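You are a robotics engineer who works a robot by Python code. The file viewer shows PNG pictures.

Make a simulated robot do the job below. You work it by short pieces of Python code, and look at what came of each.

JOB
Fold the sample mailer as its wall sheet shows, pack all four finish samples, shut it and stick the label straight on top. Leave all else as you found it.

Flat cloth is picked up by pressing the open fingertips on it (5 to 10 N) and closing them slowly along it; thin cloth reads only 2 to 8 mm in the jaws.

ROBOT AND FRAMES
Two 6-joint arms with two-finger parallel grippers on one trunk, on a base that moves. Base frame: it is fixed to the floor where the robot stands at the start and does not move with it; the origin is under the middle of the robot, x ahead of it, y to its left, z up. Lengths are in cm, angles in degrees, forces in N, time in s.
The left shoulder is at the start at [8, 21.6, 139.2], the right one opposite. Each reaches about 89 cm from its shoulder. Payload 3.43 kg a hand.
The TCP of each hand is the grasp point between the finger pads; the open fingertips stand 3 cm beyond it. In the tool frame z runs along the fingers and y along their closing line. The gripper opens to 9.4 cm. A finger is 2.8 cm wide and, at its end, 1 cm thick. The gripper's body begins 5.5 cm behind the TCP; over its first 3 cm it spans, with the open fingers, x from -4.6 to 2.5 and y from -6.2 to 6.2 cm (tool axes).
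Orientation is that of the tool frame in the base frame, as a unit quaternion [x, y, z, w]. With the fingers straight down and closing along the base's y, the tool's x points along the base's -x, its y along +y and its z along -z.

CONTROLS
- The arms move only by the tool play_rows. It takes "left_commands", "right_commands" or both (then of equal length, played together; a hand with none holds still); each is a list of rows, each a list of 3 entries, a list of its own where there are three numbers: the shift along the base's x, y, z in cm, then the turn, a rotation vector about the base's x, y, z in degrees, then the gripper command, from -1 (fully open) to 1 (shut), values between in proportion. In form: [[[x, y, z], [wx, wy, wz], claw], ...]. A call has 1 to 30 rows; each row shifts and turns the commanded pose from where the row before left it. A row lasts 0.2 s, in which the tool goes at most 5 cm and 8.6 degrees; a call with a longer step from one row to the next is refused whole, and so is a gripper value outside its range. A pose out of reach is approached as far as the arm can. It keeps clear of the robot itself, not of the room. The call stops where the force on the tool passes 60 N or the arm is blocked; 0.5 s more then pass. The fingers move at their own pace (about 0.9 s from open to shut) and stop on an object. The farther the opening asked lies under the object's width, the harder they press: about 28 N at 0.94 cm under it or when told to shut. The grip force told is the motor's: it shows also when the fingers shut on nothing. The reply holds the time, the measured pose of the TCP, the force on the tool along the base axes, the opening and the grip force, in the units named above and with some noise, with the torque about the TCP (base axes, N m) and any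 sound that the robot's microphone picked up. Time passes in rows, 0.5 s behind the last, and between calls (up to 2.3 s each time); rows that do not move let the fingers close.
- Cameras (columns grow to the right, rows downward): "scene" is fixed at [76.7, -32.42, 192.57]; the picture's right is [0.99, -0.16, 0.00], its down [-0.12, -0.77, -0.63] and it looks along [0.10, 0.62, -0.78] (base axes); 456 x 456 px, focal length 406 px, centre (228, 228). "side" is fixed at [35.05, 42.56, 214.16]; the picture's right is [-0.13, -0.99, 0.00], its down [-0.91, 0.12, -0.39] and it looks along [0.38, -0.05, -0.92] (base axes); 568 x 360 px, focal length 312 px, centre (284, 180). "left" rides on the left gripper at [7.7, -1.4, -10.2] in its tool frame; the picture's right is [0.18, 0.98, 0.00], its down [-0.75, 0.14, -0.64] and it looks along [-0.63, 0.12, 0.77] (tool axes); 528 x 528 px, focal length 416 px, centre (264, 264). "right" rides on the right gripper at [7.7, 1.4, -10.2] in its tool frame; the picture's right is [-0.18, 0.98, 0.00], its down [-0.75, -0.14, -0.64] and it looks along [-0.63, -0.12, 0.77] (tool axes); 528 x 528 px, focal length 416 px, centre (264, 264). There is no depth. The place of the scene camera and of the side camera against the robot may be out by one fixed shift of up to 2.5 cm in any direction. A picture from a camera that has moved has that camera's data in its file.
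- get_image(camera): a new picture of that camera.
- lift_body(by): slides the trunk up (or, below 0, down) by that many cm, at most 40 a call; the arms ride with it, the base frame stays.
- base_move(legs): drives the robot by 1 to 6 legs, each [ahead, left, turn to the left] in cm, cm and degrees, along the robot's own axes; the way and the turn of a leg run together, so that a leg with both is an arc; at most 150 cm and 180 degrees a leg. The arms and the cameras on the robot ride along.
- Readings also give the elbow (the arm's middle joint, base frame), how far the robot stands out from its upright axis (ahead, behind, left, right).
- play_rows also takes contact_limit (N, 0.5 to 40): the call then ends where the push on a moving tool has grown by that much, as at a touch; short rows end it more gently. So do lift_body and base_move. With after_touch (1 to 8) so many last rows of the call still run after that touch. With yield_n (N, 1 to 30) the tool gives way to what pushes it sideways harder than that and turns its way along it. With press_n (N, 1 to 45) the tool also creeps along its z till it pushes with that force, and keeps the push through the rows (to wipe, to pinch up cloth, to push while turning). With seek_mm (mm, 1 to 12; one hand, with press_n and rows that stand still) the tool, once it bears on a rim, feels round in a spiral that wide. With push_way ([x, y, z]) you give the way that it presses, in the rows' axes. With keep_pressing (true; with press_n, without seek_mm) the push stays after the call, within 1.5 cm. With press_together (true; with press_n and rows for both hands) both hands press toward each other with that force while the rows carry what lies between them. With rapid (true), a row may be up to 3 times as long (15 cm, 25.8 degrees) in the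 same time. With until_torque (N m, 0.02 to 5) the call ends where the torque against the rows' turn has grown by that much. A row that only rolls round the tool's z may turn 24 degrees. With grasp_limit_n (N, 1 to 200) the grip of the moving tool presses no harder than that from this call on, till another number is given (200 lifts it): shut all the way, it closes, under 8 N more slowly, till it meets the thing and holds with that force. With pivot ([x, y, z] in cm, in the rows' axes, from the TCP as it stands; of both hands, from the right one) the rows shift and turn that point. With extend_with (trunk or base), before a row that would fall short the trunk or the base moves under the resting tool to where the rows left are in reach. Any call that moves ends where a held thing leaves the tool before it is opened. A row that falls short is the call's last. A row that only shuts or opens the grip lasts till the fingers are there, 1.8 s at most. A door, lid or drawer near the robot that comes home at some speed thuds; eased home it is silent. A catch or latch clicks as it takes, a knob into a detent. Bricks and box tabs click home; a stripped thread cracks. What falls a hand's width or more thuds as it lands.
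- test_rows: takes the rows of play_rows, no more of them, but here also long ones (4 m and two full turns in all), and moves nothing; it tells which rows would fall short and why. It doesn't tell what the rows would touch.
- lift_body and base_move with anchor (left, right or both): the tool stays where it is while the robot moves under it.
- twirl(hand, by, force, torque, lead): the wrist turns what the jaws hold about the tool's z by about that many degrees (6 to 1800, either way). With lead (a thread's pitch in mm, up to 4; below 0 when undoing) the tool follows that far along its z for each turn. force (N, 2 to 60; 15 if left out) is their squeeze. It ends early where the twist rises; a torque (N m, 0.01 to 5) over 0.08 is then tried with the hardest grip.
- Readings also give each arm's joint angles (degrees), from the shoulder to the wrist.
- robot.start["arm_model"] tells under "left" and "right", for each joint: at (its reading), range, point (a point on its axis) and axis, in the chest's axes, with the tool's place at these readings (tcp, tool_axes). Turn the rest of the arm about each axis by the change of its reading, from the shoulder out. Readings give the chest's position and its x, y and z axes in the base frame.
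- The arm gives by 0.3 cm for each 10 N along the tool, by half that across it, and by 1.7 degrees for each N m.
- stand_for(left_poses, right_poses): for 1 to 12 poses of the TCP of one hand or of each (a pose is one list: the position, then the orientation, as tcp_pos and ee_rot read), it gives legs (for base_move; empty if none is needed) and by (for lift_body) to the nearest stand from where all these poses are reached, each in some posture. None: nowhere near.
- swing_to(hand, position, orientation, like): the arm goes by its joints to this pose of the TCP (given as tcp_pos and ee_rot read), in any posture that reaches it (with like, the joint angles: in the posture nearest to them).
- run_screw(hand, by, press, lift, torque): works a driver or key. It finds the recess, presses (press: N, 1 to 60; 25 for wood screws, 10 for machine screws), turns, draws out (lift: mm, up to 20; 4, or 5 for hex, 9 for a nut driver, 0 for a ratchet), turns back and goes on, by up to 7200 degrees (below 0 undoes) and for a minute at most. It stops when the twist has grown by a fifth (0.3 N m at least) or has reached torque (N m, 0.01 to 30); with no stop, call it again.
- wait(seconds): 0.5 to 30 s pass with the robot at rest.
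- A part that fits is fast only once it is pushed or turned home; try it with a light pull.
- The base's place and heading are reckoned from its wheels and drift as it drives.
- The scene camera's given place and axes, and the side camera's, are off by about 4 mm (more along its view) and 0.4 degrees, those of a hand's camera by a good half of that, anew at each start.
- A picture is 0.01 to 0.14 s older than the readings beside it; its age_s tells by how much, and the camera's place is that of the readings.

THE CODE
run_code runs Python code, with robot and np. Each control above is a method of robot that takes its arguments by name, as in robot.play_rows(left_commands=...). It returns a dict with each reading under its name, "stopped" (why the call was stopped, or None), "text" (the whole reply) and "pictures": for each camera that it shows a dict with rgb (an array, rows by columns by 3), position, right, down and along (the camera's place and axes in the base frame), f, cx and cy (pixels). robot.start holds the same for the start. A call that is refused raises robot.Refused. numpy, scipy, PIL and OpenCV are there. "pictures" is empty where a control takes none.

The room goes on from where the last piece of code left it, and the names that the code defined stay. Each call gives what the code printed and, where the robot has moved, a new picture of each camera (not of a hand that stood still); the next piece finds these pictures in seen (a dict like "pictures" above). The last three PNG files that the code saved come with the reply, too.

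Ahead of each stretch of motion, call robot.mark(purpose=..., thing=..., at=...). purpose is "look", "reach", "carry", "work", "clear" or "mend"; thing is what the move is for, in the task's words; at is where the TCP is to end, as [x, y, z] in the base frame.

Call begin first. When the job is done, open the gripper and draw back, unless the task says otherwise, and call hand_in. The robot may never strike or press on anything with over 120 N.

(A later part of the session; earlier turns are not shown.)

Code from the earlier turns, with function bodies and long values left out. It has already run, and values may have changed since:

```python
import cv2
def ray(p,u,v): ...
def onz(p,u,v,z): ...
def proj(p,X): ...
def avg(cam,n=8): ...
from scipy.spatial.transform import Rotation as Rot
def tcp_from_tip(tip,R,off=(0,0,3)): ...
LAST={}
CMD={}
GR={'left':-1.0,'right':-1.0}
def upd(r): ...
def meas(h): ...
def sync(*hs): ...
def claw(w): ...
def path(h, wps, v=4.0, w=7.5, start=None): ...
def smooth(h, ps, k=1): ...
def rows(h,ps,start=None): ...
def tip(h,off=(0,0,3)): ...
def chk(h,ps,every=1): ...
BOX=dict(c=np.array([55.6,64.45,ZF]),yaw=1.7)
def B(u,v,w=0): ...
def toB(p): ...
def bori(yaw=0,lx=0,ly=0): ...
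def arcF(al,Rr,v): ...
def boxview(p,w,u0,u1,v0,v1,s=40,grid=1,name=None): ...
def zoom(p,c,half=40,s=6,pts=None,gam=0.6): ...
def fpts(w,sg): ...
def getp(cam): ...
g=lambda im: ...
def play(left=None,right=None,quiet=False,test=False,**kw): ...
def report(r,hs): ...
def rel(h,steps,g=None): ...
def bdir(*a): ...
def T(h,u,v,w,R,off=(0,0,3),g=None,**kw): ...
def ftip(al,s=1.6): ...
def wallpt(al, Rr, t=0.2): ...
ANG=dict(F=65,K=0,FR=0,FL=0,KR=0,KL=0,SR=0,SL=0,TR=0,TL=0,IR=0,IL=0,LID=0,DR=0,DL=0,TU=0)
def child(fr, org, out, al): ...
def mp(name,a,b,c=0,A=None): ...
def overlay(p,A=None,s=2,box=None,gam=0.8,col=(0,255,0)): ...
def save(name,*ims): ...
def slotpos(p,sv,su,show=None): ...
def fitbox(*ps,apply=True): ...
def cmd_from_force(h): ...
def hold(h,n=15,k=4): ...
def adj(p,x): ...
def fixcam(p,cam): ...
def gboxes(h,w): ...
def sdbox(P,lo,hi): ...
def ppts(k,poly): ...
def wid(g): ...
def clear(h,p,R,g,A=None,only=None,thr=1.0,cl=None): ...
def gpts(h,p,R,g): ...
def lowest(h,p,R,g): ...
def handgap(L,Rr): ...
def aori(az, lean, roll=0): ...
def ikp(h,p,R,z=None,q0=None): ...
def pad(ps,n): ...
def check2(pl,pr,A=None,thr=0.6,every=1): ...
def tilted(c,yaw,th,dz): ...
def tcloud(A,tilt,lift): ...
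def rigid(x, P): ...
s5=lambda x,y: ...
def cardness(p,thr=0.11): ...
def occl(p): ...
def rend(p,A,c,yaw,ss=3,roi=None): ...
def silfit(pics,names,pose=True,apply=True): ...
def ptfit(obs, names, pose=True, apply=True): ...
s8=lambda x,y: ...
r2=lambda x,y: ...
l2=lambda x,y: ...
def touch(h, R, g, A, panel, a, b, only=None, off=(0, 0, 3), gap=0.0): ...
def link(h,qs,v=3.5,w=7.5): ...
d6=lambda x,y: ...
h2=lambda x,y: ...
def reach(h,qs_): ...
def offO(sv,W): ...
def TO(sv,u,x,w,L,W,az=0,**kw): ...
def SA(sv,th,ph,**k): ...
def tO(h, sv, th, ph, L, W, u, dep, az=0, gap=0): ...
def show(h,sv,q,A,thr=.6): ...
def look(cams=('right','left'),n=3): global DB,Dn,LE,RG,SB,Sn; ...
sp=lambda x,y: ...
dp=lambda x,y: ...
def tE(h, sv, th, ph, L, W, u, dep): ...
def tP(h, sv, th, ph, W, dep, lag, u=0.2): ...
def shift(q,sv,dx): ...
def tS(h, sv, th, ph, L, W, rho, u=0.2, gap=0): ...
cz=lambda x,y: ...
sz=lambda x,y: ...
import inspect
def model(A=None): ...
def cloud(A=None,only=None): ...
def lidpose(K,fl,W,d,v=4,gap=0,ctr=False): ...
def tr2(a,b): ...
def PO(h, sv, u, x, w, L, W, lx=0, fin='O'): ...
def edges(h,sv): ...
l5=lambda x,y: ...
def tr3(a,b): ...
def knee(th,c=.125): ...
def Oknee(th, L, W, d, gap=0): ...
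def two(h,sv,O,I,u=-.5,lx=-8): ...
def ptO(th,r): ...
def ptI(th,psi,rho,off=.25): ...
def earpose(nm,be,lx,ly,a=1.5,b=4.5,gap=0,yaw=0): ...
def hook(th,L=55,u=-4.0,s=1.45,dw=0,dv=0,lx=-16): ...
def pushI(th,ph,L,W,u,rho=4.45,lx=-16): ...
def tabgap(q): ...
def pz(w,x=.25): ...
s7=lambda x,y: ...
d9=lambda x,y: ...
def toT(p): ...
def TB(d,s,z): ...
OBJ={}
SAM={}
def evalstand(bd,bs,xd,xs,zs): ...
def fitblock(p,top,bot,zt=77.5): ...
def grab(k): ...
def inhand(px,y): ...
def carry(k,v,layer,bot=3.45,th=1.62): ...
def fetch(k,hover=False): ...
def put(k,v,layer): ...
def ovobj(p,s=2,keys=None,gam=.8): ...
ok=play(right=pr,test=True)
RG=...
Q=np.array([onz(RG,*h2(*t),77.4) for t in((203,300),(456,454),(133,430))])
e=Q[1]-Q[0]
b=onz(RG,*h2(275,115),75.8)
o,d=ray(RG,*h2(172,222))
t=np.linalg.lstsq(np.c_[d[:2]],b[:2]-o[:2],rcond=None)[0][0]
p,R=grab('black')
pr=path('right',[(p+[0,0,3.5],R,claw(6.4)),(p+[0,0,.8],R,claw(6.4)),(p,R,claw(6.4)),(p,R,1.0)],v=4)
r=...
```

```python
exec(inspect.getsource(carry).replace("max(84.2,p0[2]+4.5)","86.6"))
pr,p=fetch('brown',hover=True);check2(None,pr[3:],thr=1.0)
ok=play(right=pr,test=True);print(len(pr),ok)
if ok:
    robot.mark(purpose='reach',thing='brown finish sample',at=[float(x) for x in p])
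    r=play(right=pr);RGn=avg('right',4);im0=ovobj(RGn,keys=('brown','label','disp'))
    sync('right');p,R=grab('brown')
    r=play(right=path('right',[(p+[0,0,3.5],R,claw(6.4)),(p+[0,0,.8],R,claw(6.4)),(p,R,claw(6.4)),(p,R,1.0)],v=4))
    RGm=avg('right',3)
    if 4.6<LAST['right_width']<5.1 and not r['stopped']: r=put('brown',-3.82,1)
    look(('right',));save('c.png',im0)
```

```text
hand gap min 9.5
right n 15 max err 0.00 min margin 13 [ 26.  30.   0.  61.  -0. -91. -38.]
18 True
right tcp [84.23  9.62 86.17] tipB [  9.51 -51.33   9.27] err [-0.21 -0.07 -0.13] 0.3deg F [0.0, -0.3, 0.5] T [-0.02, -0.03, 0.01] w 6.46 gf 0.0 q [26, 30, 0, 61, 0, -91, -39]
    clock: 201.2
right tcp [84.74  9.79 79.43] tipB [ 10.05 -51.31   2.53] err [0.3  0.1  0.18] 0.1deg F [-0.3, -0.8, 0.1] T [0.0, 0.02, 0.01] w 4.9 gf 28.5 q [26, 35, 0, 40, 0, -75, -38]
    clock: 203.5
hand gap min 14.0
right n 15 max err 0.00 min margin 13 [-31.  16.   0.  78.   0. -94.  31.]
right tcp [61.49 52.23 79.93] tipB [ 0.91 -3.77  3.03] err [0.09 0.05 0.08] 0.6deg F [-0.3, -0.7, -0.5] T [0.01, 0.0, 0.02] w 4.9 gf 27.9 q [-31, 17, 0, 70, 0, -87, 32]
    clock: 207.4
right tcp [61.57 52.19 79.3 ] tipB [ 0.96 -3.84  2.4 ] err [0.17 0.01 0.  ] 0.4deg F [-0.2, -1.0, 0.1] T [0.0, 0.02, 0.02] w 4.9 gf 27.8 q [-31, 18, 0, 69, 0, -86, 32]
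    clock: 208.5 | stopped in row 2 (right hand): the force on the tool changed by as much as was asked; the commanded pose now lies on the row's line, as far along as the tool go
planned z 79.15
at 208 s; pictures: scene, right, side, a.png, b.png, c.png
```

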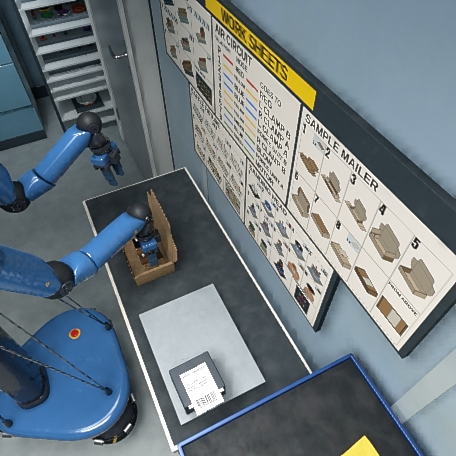

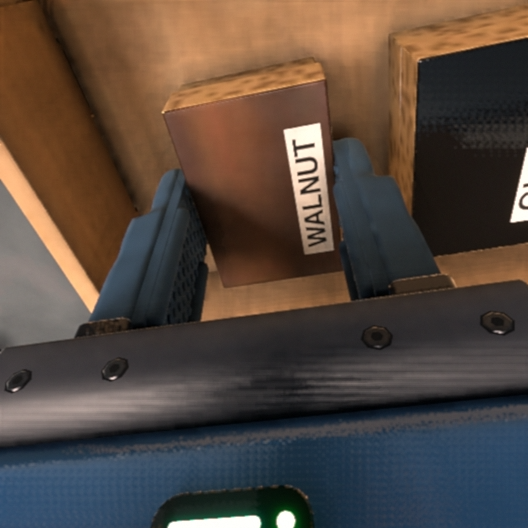

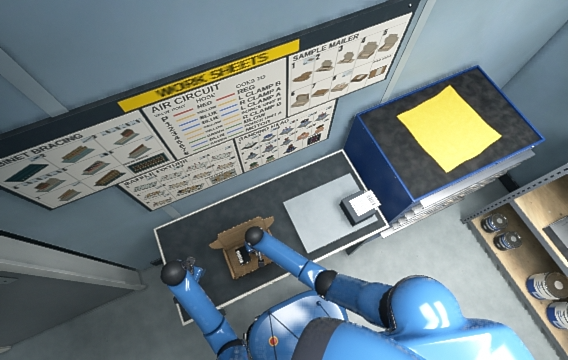

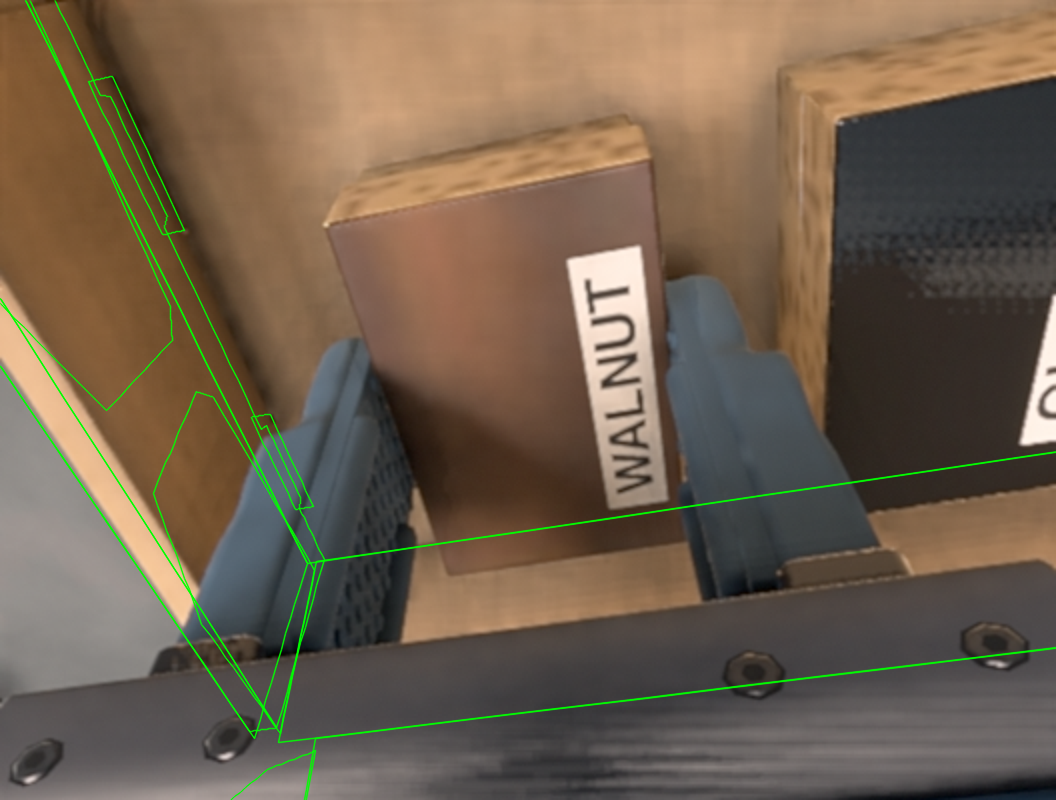

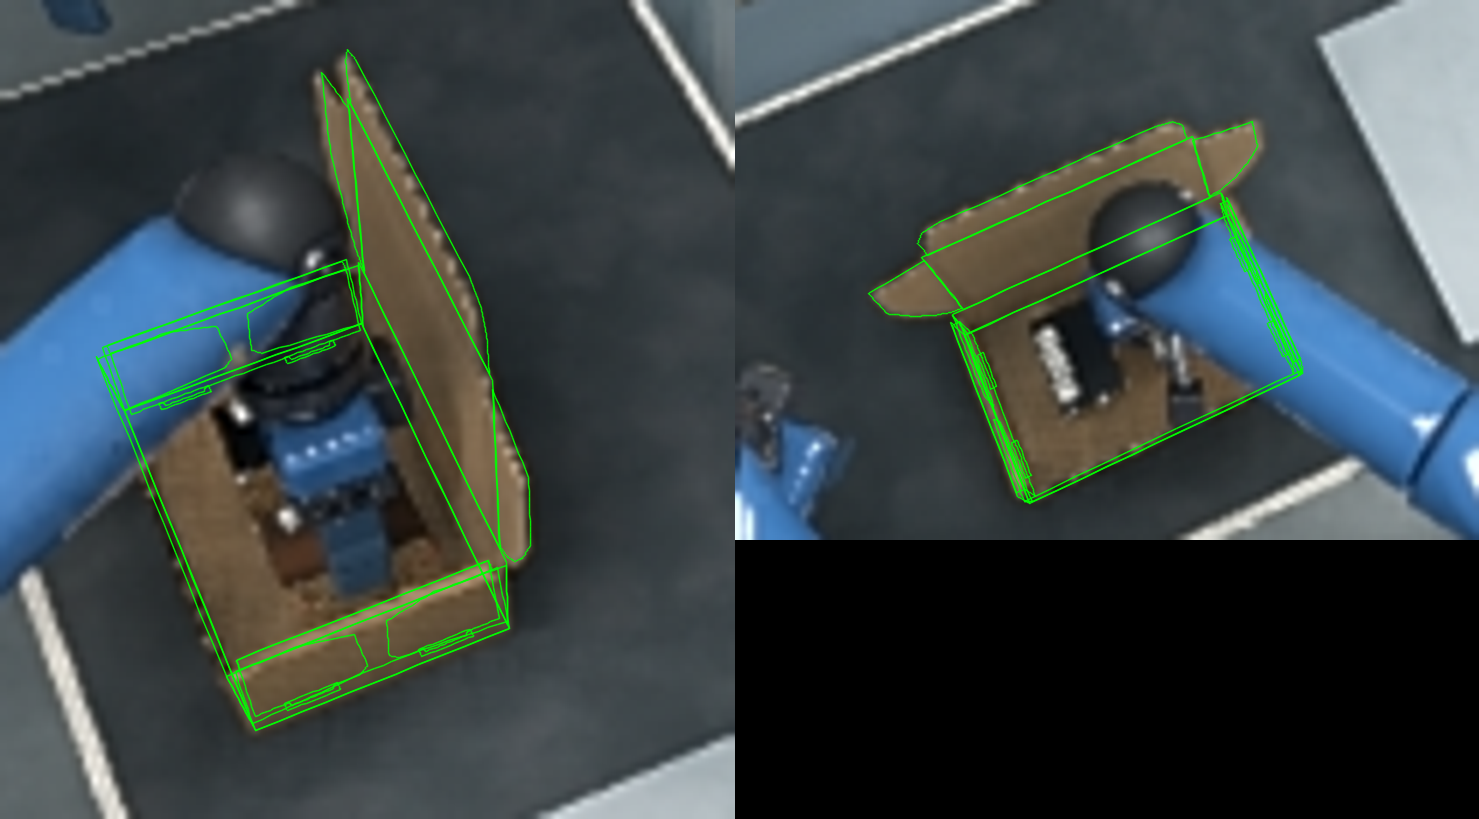

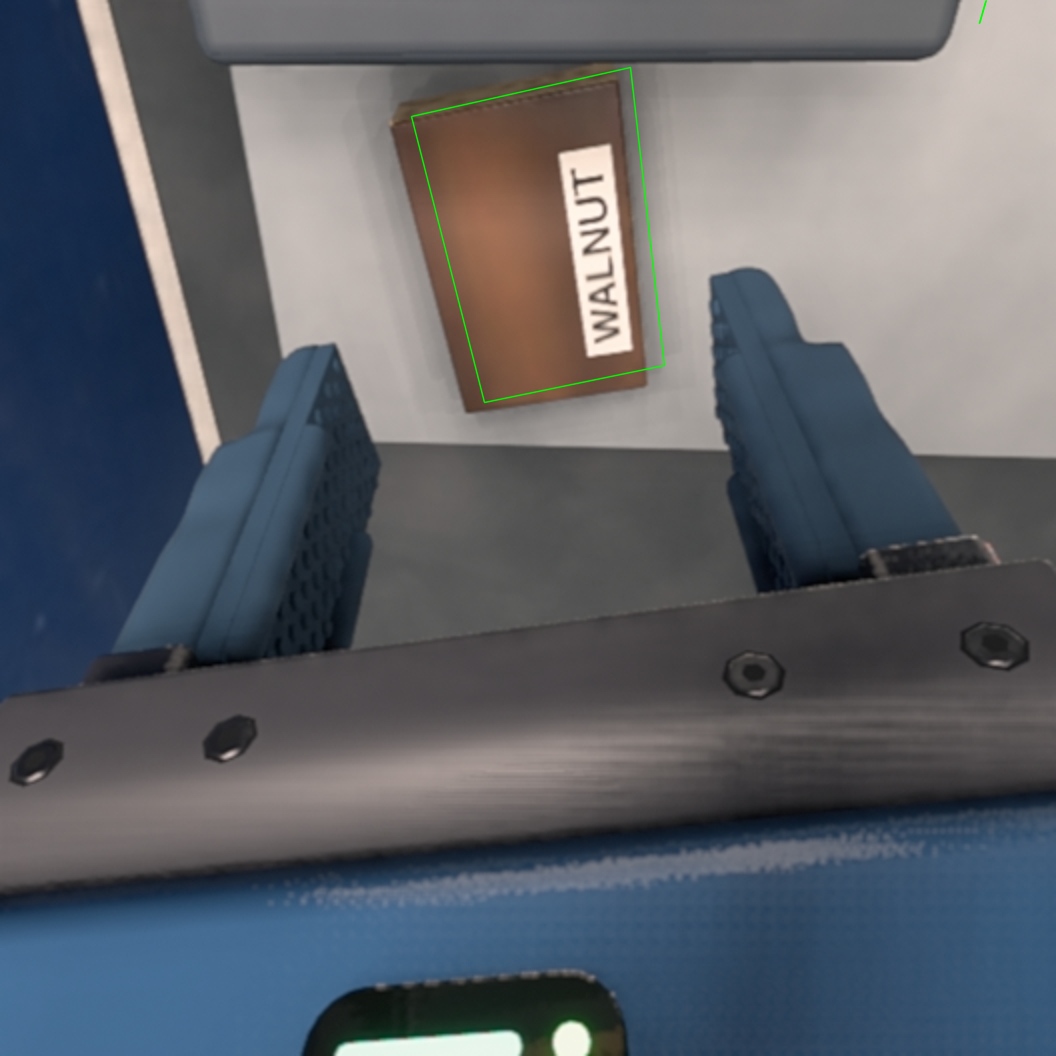

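```python
BOX['c']=B(0,-.15,0)
AH=dict(K=86,LID=3,TU=5)
def toppose(h,A,W,v,lean=-5,d=4.3):
    R=bori(-90 if h=='left' else 90,lean,0);E=B(*mp('TU',v,4.65,0,A));return tcp_from_tip(E,R,(0,0,3-d)),R,claw(W)
qL=toppose('left',AH,0.7,0.5);print(toB(qL[0]+qL[1]@[0,0,3]).round(1),ikp('left',*qL[:2]))
def flappose(h,ga,lx,ly,gap=0,a=7.3,b=3.1):
    nm='DR' if h=='right' else 'DL';sv=-1 if h=='right' else 1;A={**AH,nm:ga}
    return touch(h,bori(0,lx,sv*ly),1.0,A,nm,a,b,gap=gap),A
FS=[(0,0,48,1.6),(4,-3,48,0),(19,-10,48,0),(34,-17,48,0),(49,-24,47,0),(64,-30,45,0),(79,-36,42,0),(94,-41,38,0),(109,-45,33,0),(124,-48,28,0),(138,-50,23,0),(152,-51,19,0)]
for ga,lx,ly,gap in FS:
    q,A=flappose('right',ga,lx,ly,gap)
    print(ga,toB(q[0]+q[1]@[0,0,3]).round(1),[c for c in clear('right',*q,A=A,thr=1.5) if c[1]!='DR' or c[2][0]!='f'][:3],ikp('right',*q[:2]),handgap(qL,q))
```

```text
[ 7.2  0.5 18.2] m6 [-19, 19, 95, -2, -109, -72]
0 [ 10.3 -12.7  12.3] [] m24 [3, 22, 66, 48, -91, -4] 11.6
4 [  8.5 -12.8  12.3] [] m25 [3, 16, 74, 48, -90, -2] 11.5
19 [  7.6 -13.1  12.3] [] m31 [3, 10, 82, 48, -84, -1] 11.5
34 [  6.8 -13.2  12.3] [] m38 [3, 4, 89, 48, -77, 0] 11.3
49 [  5.8 -12.9  12.3] [] m46 [1, -2, 95, 46, -69, 1] 10.6
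64 [  5.  -12.4  12.3] [] m47 [-2, -7, 100, 43, -61, 4] 9.8
79 [  4.3 -11.7  12.4] [] m44 [-7, -11, 103, 37, -52, 8] 8.8
94 [  3.8 -10.8  12.4] [] m42 [-13, -13, 105, 26, -44, 16] 7.6
109 [ 3.7 -9.6 12.4] [] m42 [-20, -14, 105, 11, -39, 28] 5.9
124 [ 3.9 -8.7 12.4] [] m42 [-25, -13, 105, -3, -38, 40] 4.3
138 [ 4.2 -8.  12.4] [] m43 [-30, -12, 104, -15, -40, 47] 3.1
152 [ 4.6 -7.4 12.4] [(1.46, 'LID', 'fm'), (1.47, 'LID', 'fp')] m45 [-32, -10, 102, -21, -42, 51] 2.4
at 208 s; pictures: none, as the robot has not moved
```

```python
FS=[(4,-3,48,0),(19,-10,48,0),(34,-17,48,0),(49,-24,47,0),(64,-30,45,0),(79,-36,42,0),(94,-41,39,0),(109,-45,35,0),(124,-48,31,0),(138,-50,27,0),(148,-51,24,0),(154,-51,23,0)]
p0,R0=CMD['right'];o=[(p0,R0,claw(5.8)),(p0+[0,0,.5],R0,claw(5.8))]
q0,_=flappose('right',0,0,48,2.2)
wp=[(np.r_[p0[:2],84.2],R0,claw(5.8)),T('right',0,-9,9.5,bori(0,0,-8),g=claw(4)),T('right',2,-17.5,12,bori(0,0,-26),g=1.0),T('right',8.5,-18,13.5,bori(0,0,-42),g=1.0),T('right',11,-15.5,13.2,bori(0,0,-48),g=1.0),q0]
pr=o+path('right',wp,v=4.3,w=8,start=o[-1])
A0=dict(K=84,LID=1,TU=1);qa=toppose('left',A0,5,1.5,-6);qb=toppose('left',A0,5,14,-7);qL=toppose('left',AH,.7,1.5)
sync('left');c=(*CMD['left'],GR['left'])
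pl=[c]*2+path('left',[(qb[0]+np.array(bdir(-1.5,3,1)),bori(-80,-9,2),claw(5)),(qb[0]+[0,0,.4],qb[1],claw(5)),(qa[0]+[0,0,.1],qa[1],claw(5)),(qL[0]*.6+qa[0]*.4,qL[1],claw(2.6)),(qL[0],qL[1],claw(1.4)),(qL[0],qL[1],1.0)],v=4,w=8)
check2(pl[:-3],pr,A=A0,thr=.9)
ok=play(left=pl,right=pr,test=True);print(len(pl),len(pr),ok)
if ok:
    robot.mark(purpose='reach',thing='right dust flap and lid of the mailer',at=[float(x) for x in q0[0]])
    r=play(left=pl,right=pr);ANG.update(AH);look(('right','left'))
```

```text
hand gap min 11.8
left n 13 max err 0.00 min margin 0 [ -17.   20.    0.   93.   -2. -107.  -73.]
right n 13 max err 0.00 min margin 14 [  3.  23.   0.  64.  48. -90.  -4.]
16 13 True
left tcp [65.77 58.97 95.01] tipB [ 7.28  1.47 18.12] err [ 0.12 -0.   -0.04] 0.4deg F [-0.7, -0.5, 0.1] T [0.02, 0.12, -0.01] w 0.64 gf 27.9 q [-18, 19, 0, 95, -2, -110, -73]
right tcp [74.6  44.59 88.25] tipB [ 11.05 -12.7   12.35] err [0.17 0.05 0.1 ] 0.2deg F [0.2, -0.9, -0.6] T [0.02, -0.03, 0.0] w 0.0 gf 19.8 q [3, 24, 0, 63, 48, -90, -4]
    clock: 212.8
at 213 s; pictures: scene, right, left, side, a.png, c.png, b.png
```

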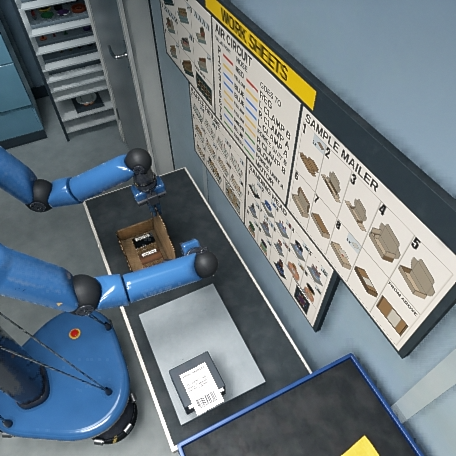

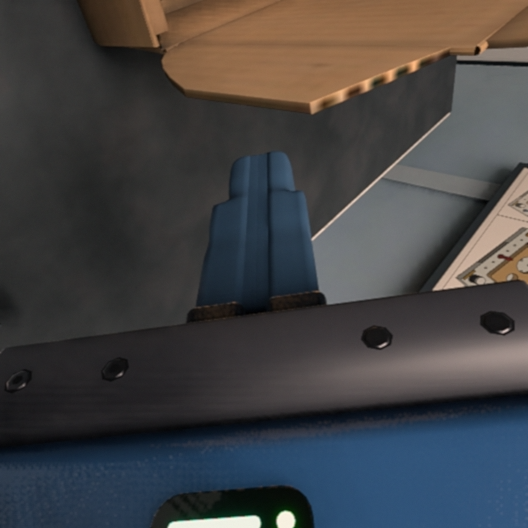

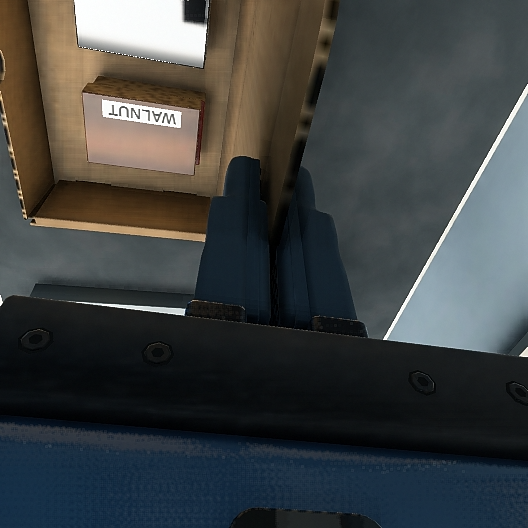

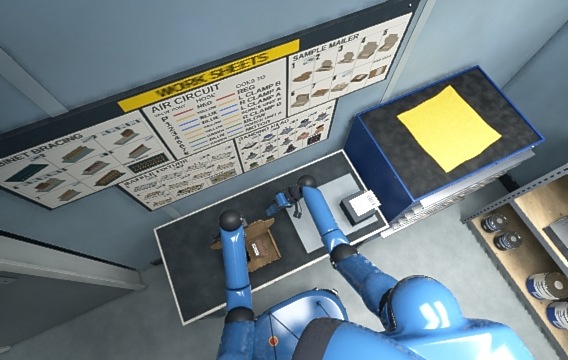

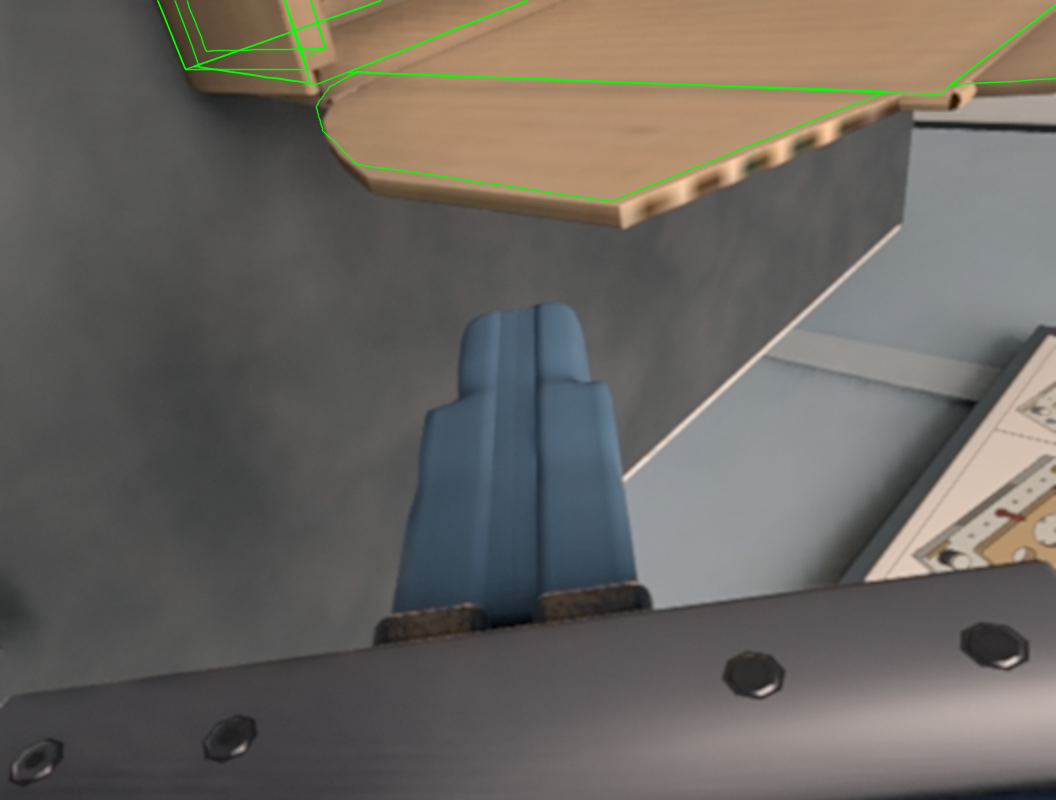

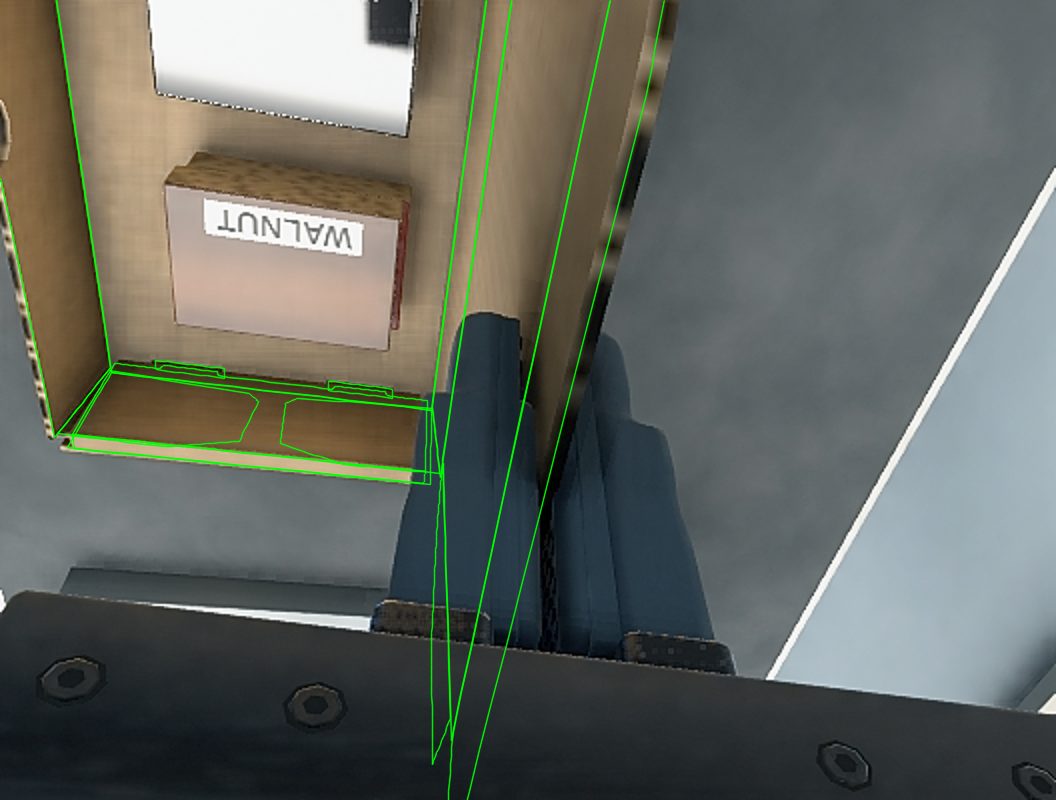

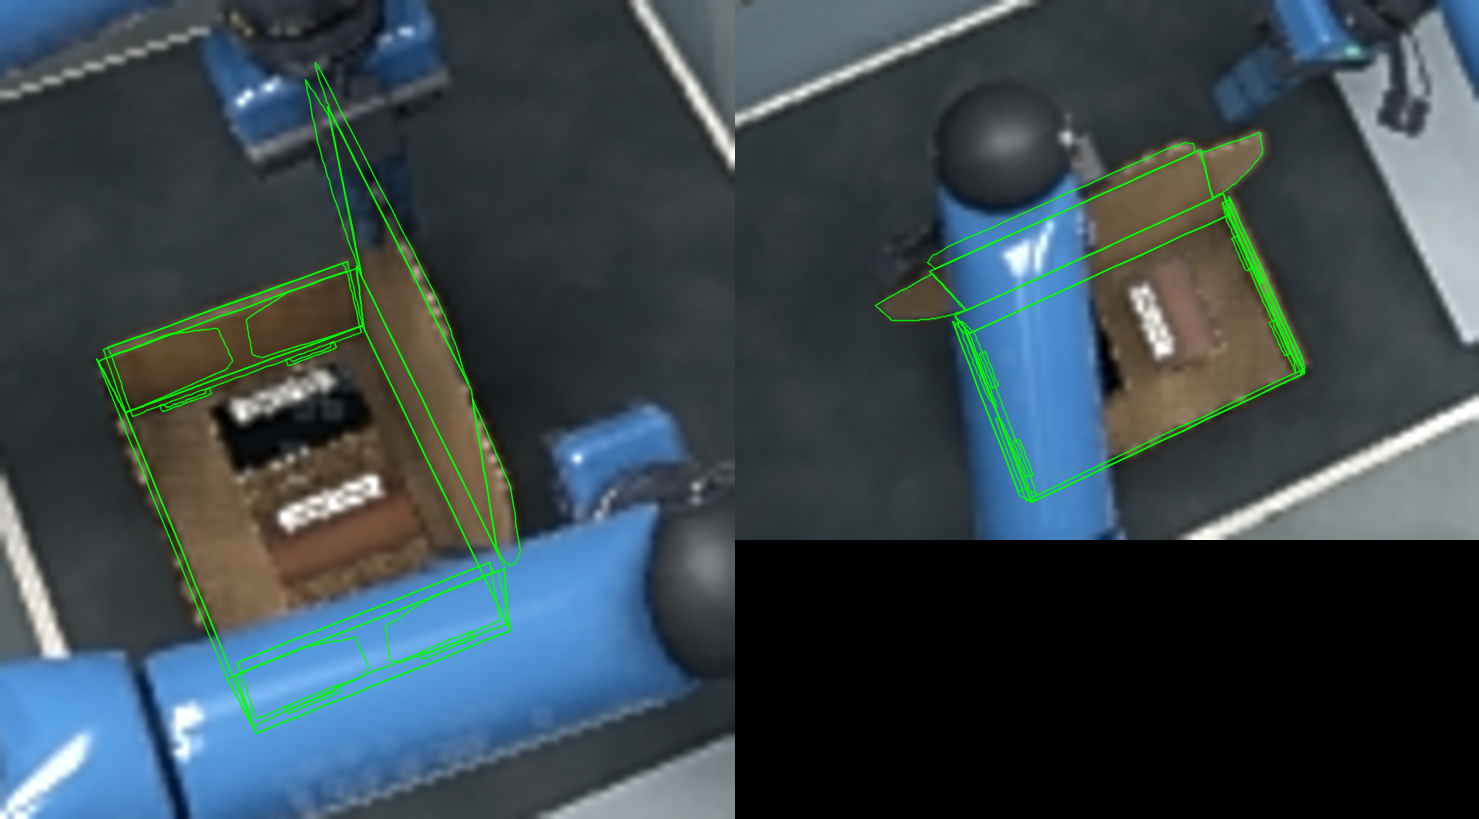

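```python
robot.mark(purpose='work',thing='lid of the mailer (hold down)',at=[float(x) for x in CMD['left'][0]])
r=hold('left',14,3)
BOX['c']=B(.12,0,0)
fs=[flappose('right',ga,lx,ly,gap)[0] for ga,lx,ly,gap in FS]
pr=link('right',fs,w=8);print(handgap(qL,fs[-1]))
ok=play(right=pr,test=True);print(len(pr),ok)
if ok:
    robot.mark(purpose='work',thing='right dust flap of the mailer',at=[float(x) for x in pr[-1][0]])
    r=play(right=pr);print(LAST['left_force'],LAST['left_wrist_torque']);ANG.update(DR=154);look(('right','left'))
```

```text
left tcp [65.82 58.99 95.01] tipB [ 7.36  1.47 18.12] err [0.17 0.02 0.2 ] 0.2deg F [-0.1, 1.3, 13.2] T [0.04, 0.09, -0.06] w 0.64 gf 28.1 q [-18, 19, 0, 95, -2, -109, -73]
    clock: 213.9
3.2
12 True
right tcp [64.42 48.41 88.21] tipB [ 4.74 -7.43 12.59] err [ 0.03 -0.17  0.22] 0.5deg F [0.0, -2.5, 0.0] T [-0.02, 0.03, -0.05] w 0.0 gf 19.1 q [-30, -11, 0, 102, -16, -38, 49]
    clock: 216.8
[-0.3, 1.6, 13.1] [0.03, 0.1, -0.04]
at 217 s; pictures: scene, right, side, a.png, c.png, b.png
```

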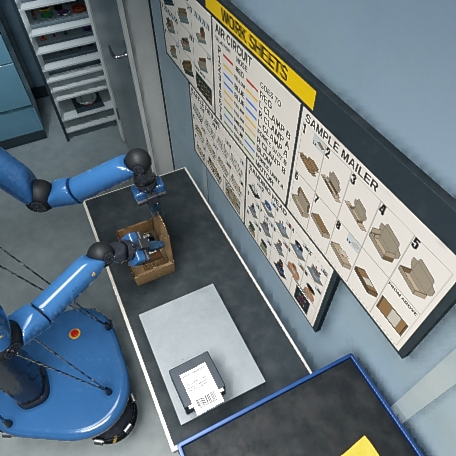

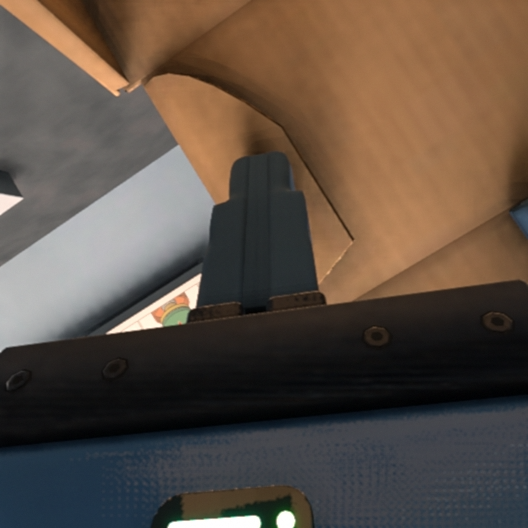

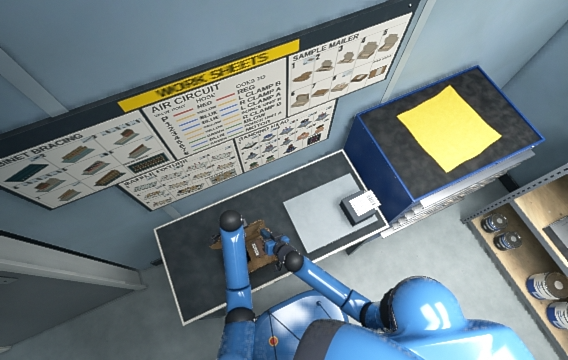

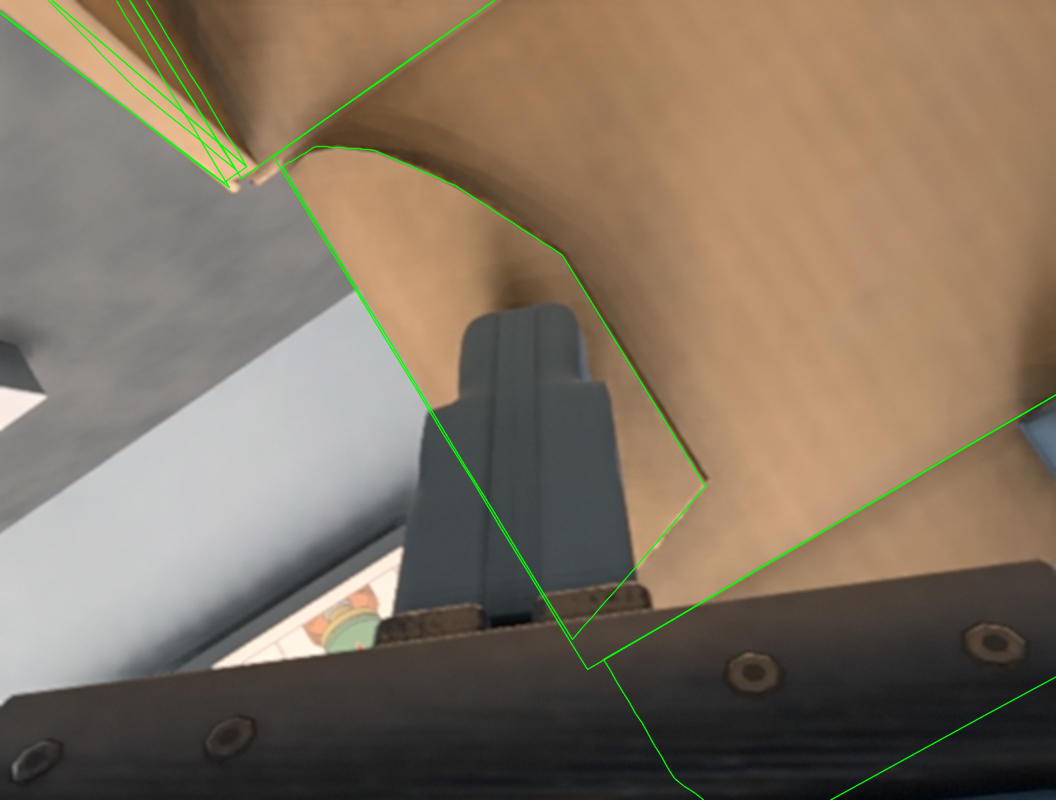

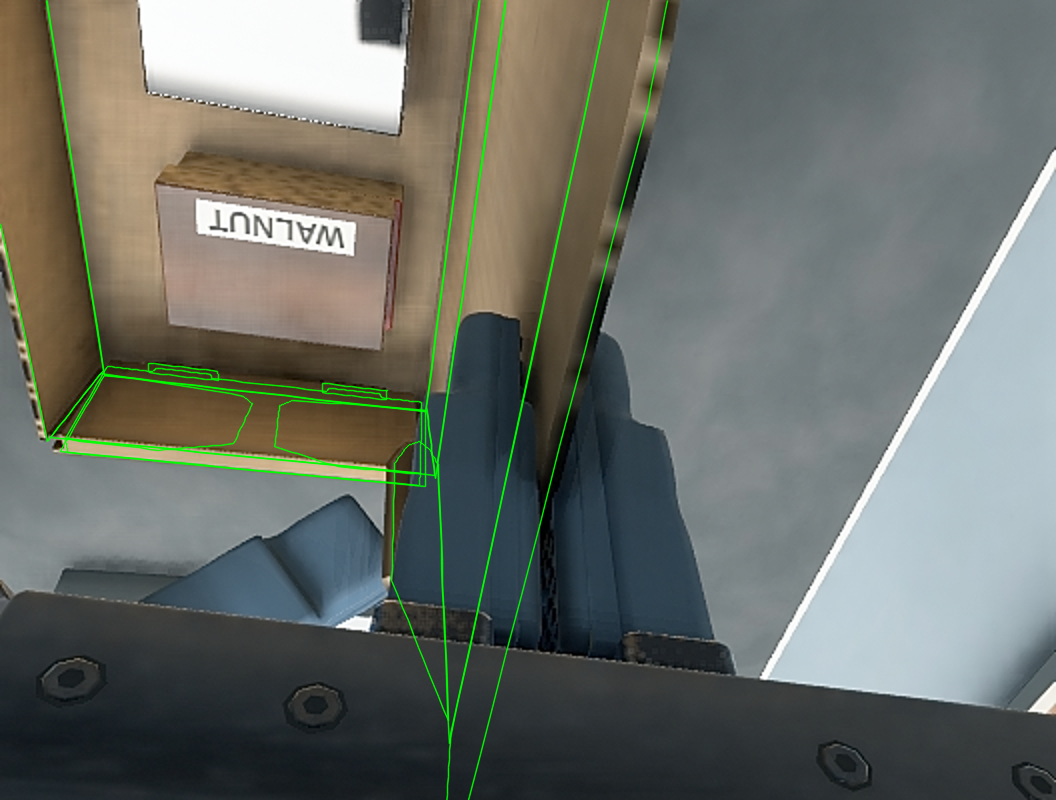

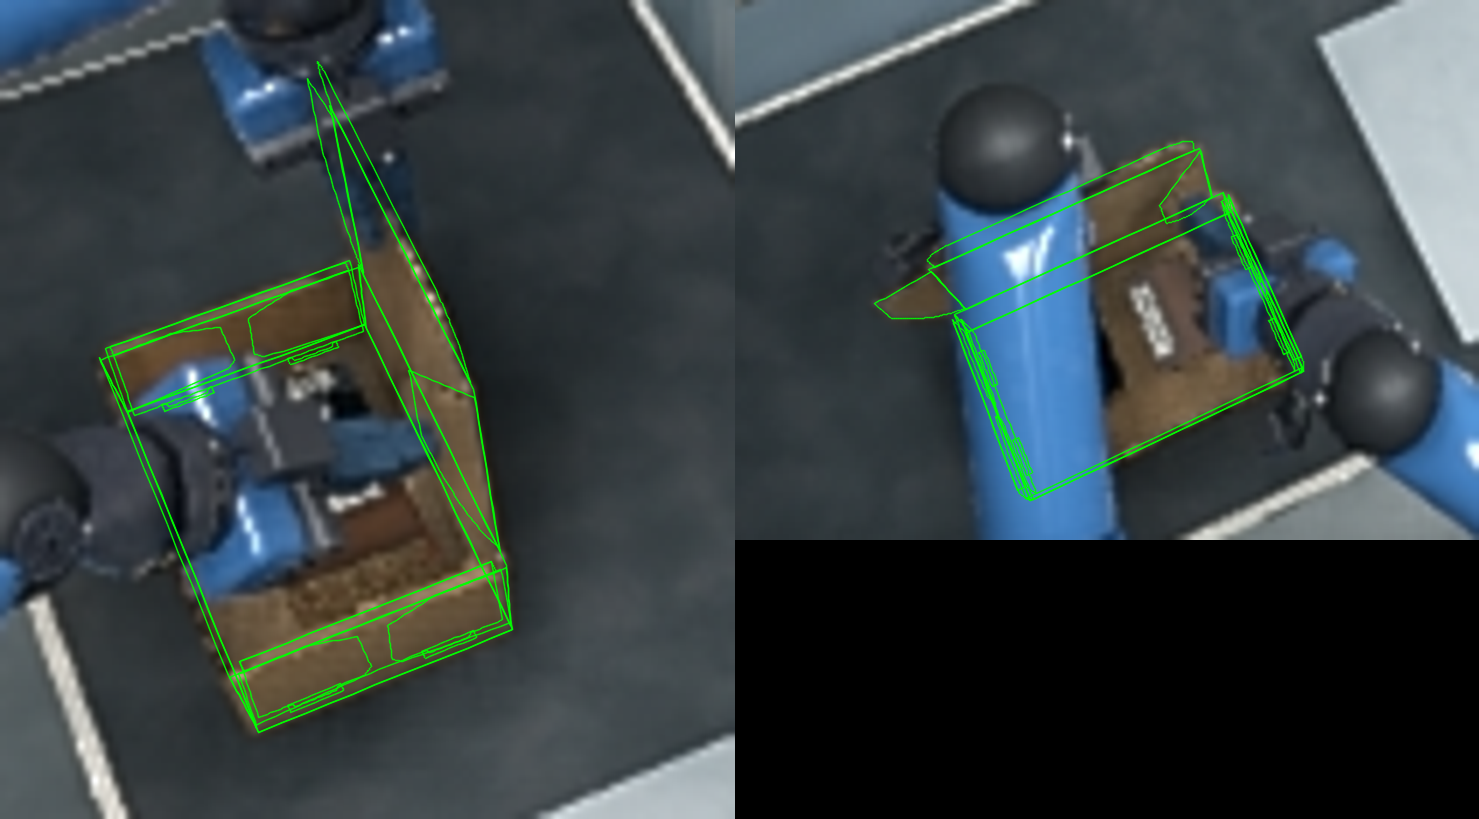

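```python
sync('right');A0=dict(K=84,LID=1,TU=2,DR=77)
qa=toppose('right',A0,5,-1.5,-6);qb=toppose('right',A0,5,-13.5,-7);qR=toppose('right',AH,.7,-1.5)
bk=link('right',[flappose('right',132,-46,23,b=3.3)[0],flappose('right',105,-41,23,b=3.7,a=7.8)[0]],w=8)
pr=bk+path('right',[T('right',1.2,-12.8,15.5,bori(16,-33,-19),g=1.0),T('right',2.6,-16,18,bori(48,-22,-10),g=claw(2.5)),T('right',7,-15.5,18.7,bori(80,-10,-2),g=claw(5)),(qb[0]+[0,0,.3],qb[1],claw(5)),(qa[0]+[0,0,.1],qa[1],claw(5)),(qR[0]*.6+qa[0]*.4,qR[1],claw(2.6)),(qR[0],qR[1],claw(1.4)),(qR[0],qR[1],1.0)],v=4.2,w=8.2,start=bk[-1])
pm,Rm=meas('left');CMD['left']=(pm-[0,0,.04*LAST['left_force'][2]],CMD['left'][1]);c=(*CMD['left'],1.0)
la=toppose('left',A0,5,3,-6);lb=toppose('left',A0,5,14,-8);l0,_=flappose('left',0,-3,48,2.2)
o=[c,(c[0]+[0,0,.5],c[1],claw(4)),(la[0]+[0,0,.1],la[1],claw(5))]
pl=o+path('left',[(lb[0]+[0,0,.4],lb[1],claw(5)),T('left',10,19.5,17,bori(-55,-9,20),g=1.0),T('left',11,18.5,14,bori(-15,-5,41),g=1.0),T('left',11,15.5,13,bori(0,-3,48),g=1.0),l0],v=4.2,w=8.2,start=o[-1])
check2(pl[2:],pr[2:-3],A=A0,thr=.9)
for ga,lx,ly,gap in FS:
    q,A=flappose('left',ga,lx-3*(ga<30),ly,gap);print(ga,ikp('left',*q[:2]),handgap(q,qR),end=' | ')
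ok=play(left=pl,right=pr,test=True);print(len(pl),len(pr),ok)
if ok:
    robot.mark(purpose='reach',thing='left dust flap and lid of the mailer',at=[float(x) for x in l0[0]])
    r=play(left=pl,right=pr);ANG.update(AH,DR=77);look(('right','left'))
```

```text
hand gap min 6.7
left n 20 max err 0.00 min margin 8 [ 17.  26.   0.  59.  47. -96. -15.]
   right 0 [(0.15, 'DR', 'fp'), (0.25, 'DR', 'fm')]
right n 18 max err 0.00 min margin 9 [ -30.   29.    0.   79.   -3. -103.  -61.]
4 m18 [18, 19, 70, 48, -97, -13] 12.4 | 19 m23 [20, 13, 78, 49, -92, -12] 12.4 | 34 m25 [21, 9, 83, 50, -90, -12] 12.2 | 49 m32 [21, 3, 90, 51, -83, -12] 11.5 | 64 m39 [20, -3, 96, 50, -76, -12] 10.7 | 79 m46 [17, -8, 101, 48, -68, -12] 9.7 | 94 m43 [14, -12, 104, 46, -59, -11] 8.6 | 109 m41 [8, -15, 106, 40, -51, -8] 7.1 | 124 m40 [3, -16, 107, 33, -44, -3] 5.6 | 138 m40 [-1, -17, 107, 25, -39, 2] 4.4 | 148 m40 [-4, -17, 107, 19, -37, 7] 3.6 | 154 m40 [-6, -16, 107, 16, -38, 9] 3.2 | 22 23 True
left tcp [65.32 73.24 87.99] tipB [11.02 12.95 12.1 ] err [-0.1   0.24 -0.16] 0.3deg F [0.1, -0.4, -0.3] T [-0.05, 0.0, 0.0] w 0.0 gf 20.7 q [17, 26, 0, 60, 47, -96, -15]
right tcp [66.9  56.44 94.85] tipB [ 7.47 -1.29 17.96] err [ 0.22  0.29 -0.2 ] 0.3deg F [0.0, 0.1, 0.2] T [-0.05, 0.14, -0.01] w 0.65 gf 28.1 q [-31, 27, 0, 82, -3, -105, -60]
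    clock: 222.4
at 222 s; pictures: scene, right, left, side, a.png, c.png, b.png
```

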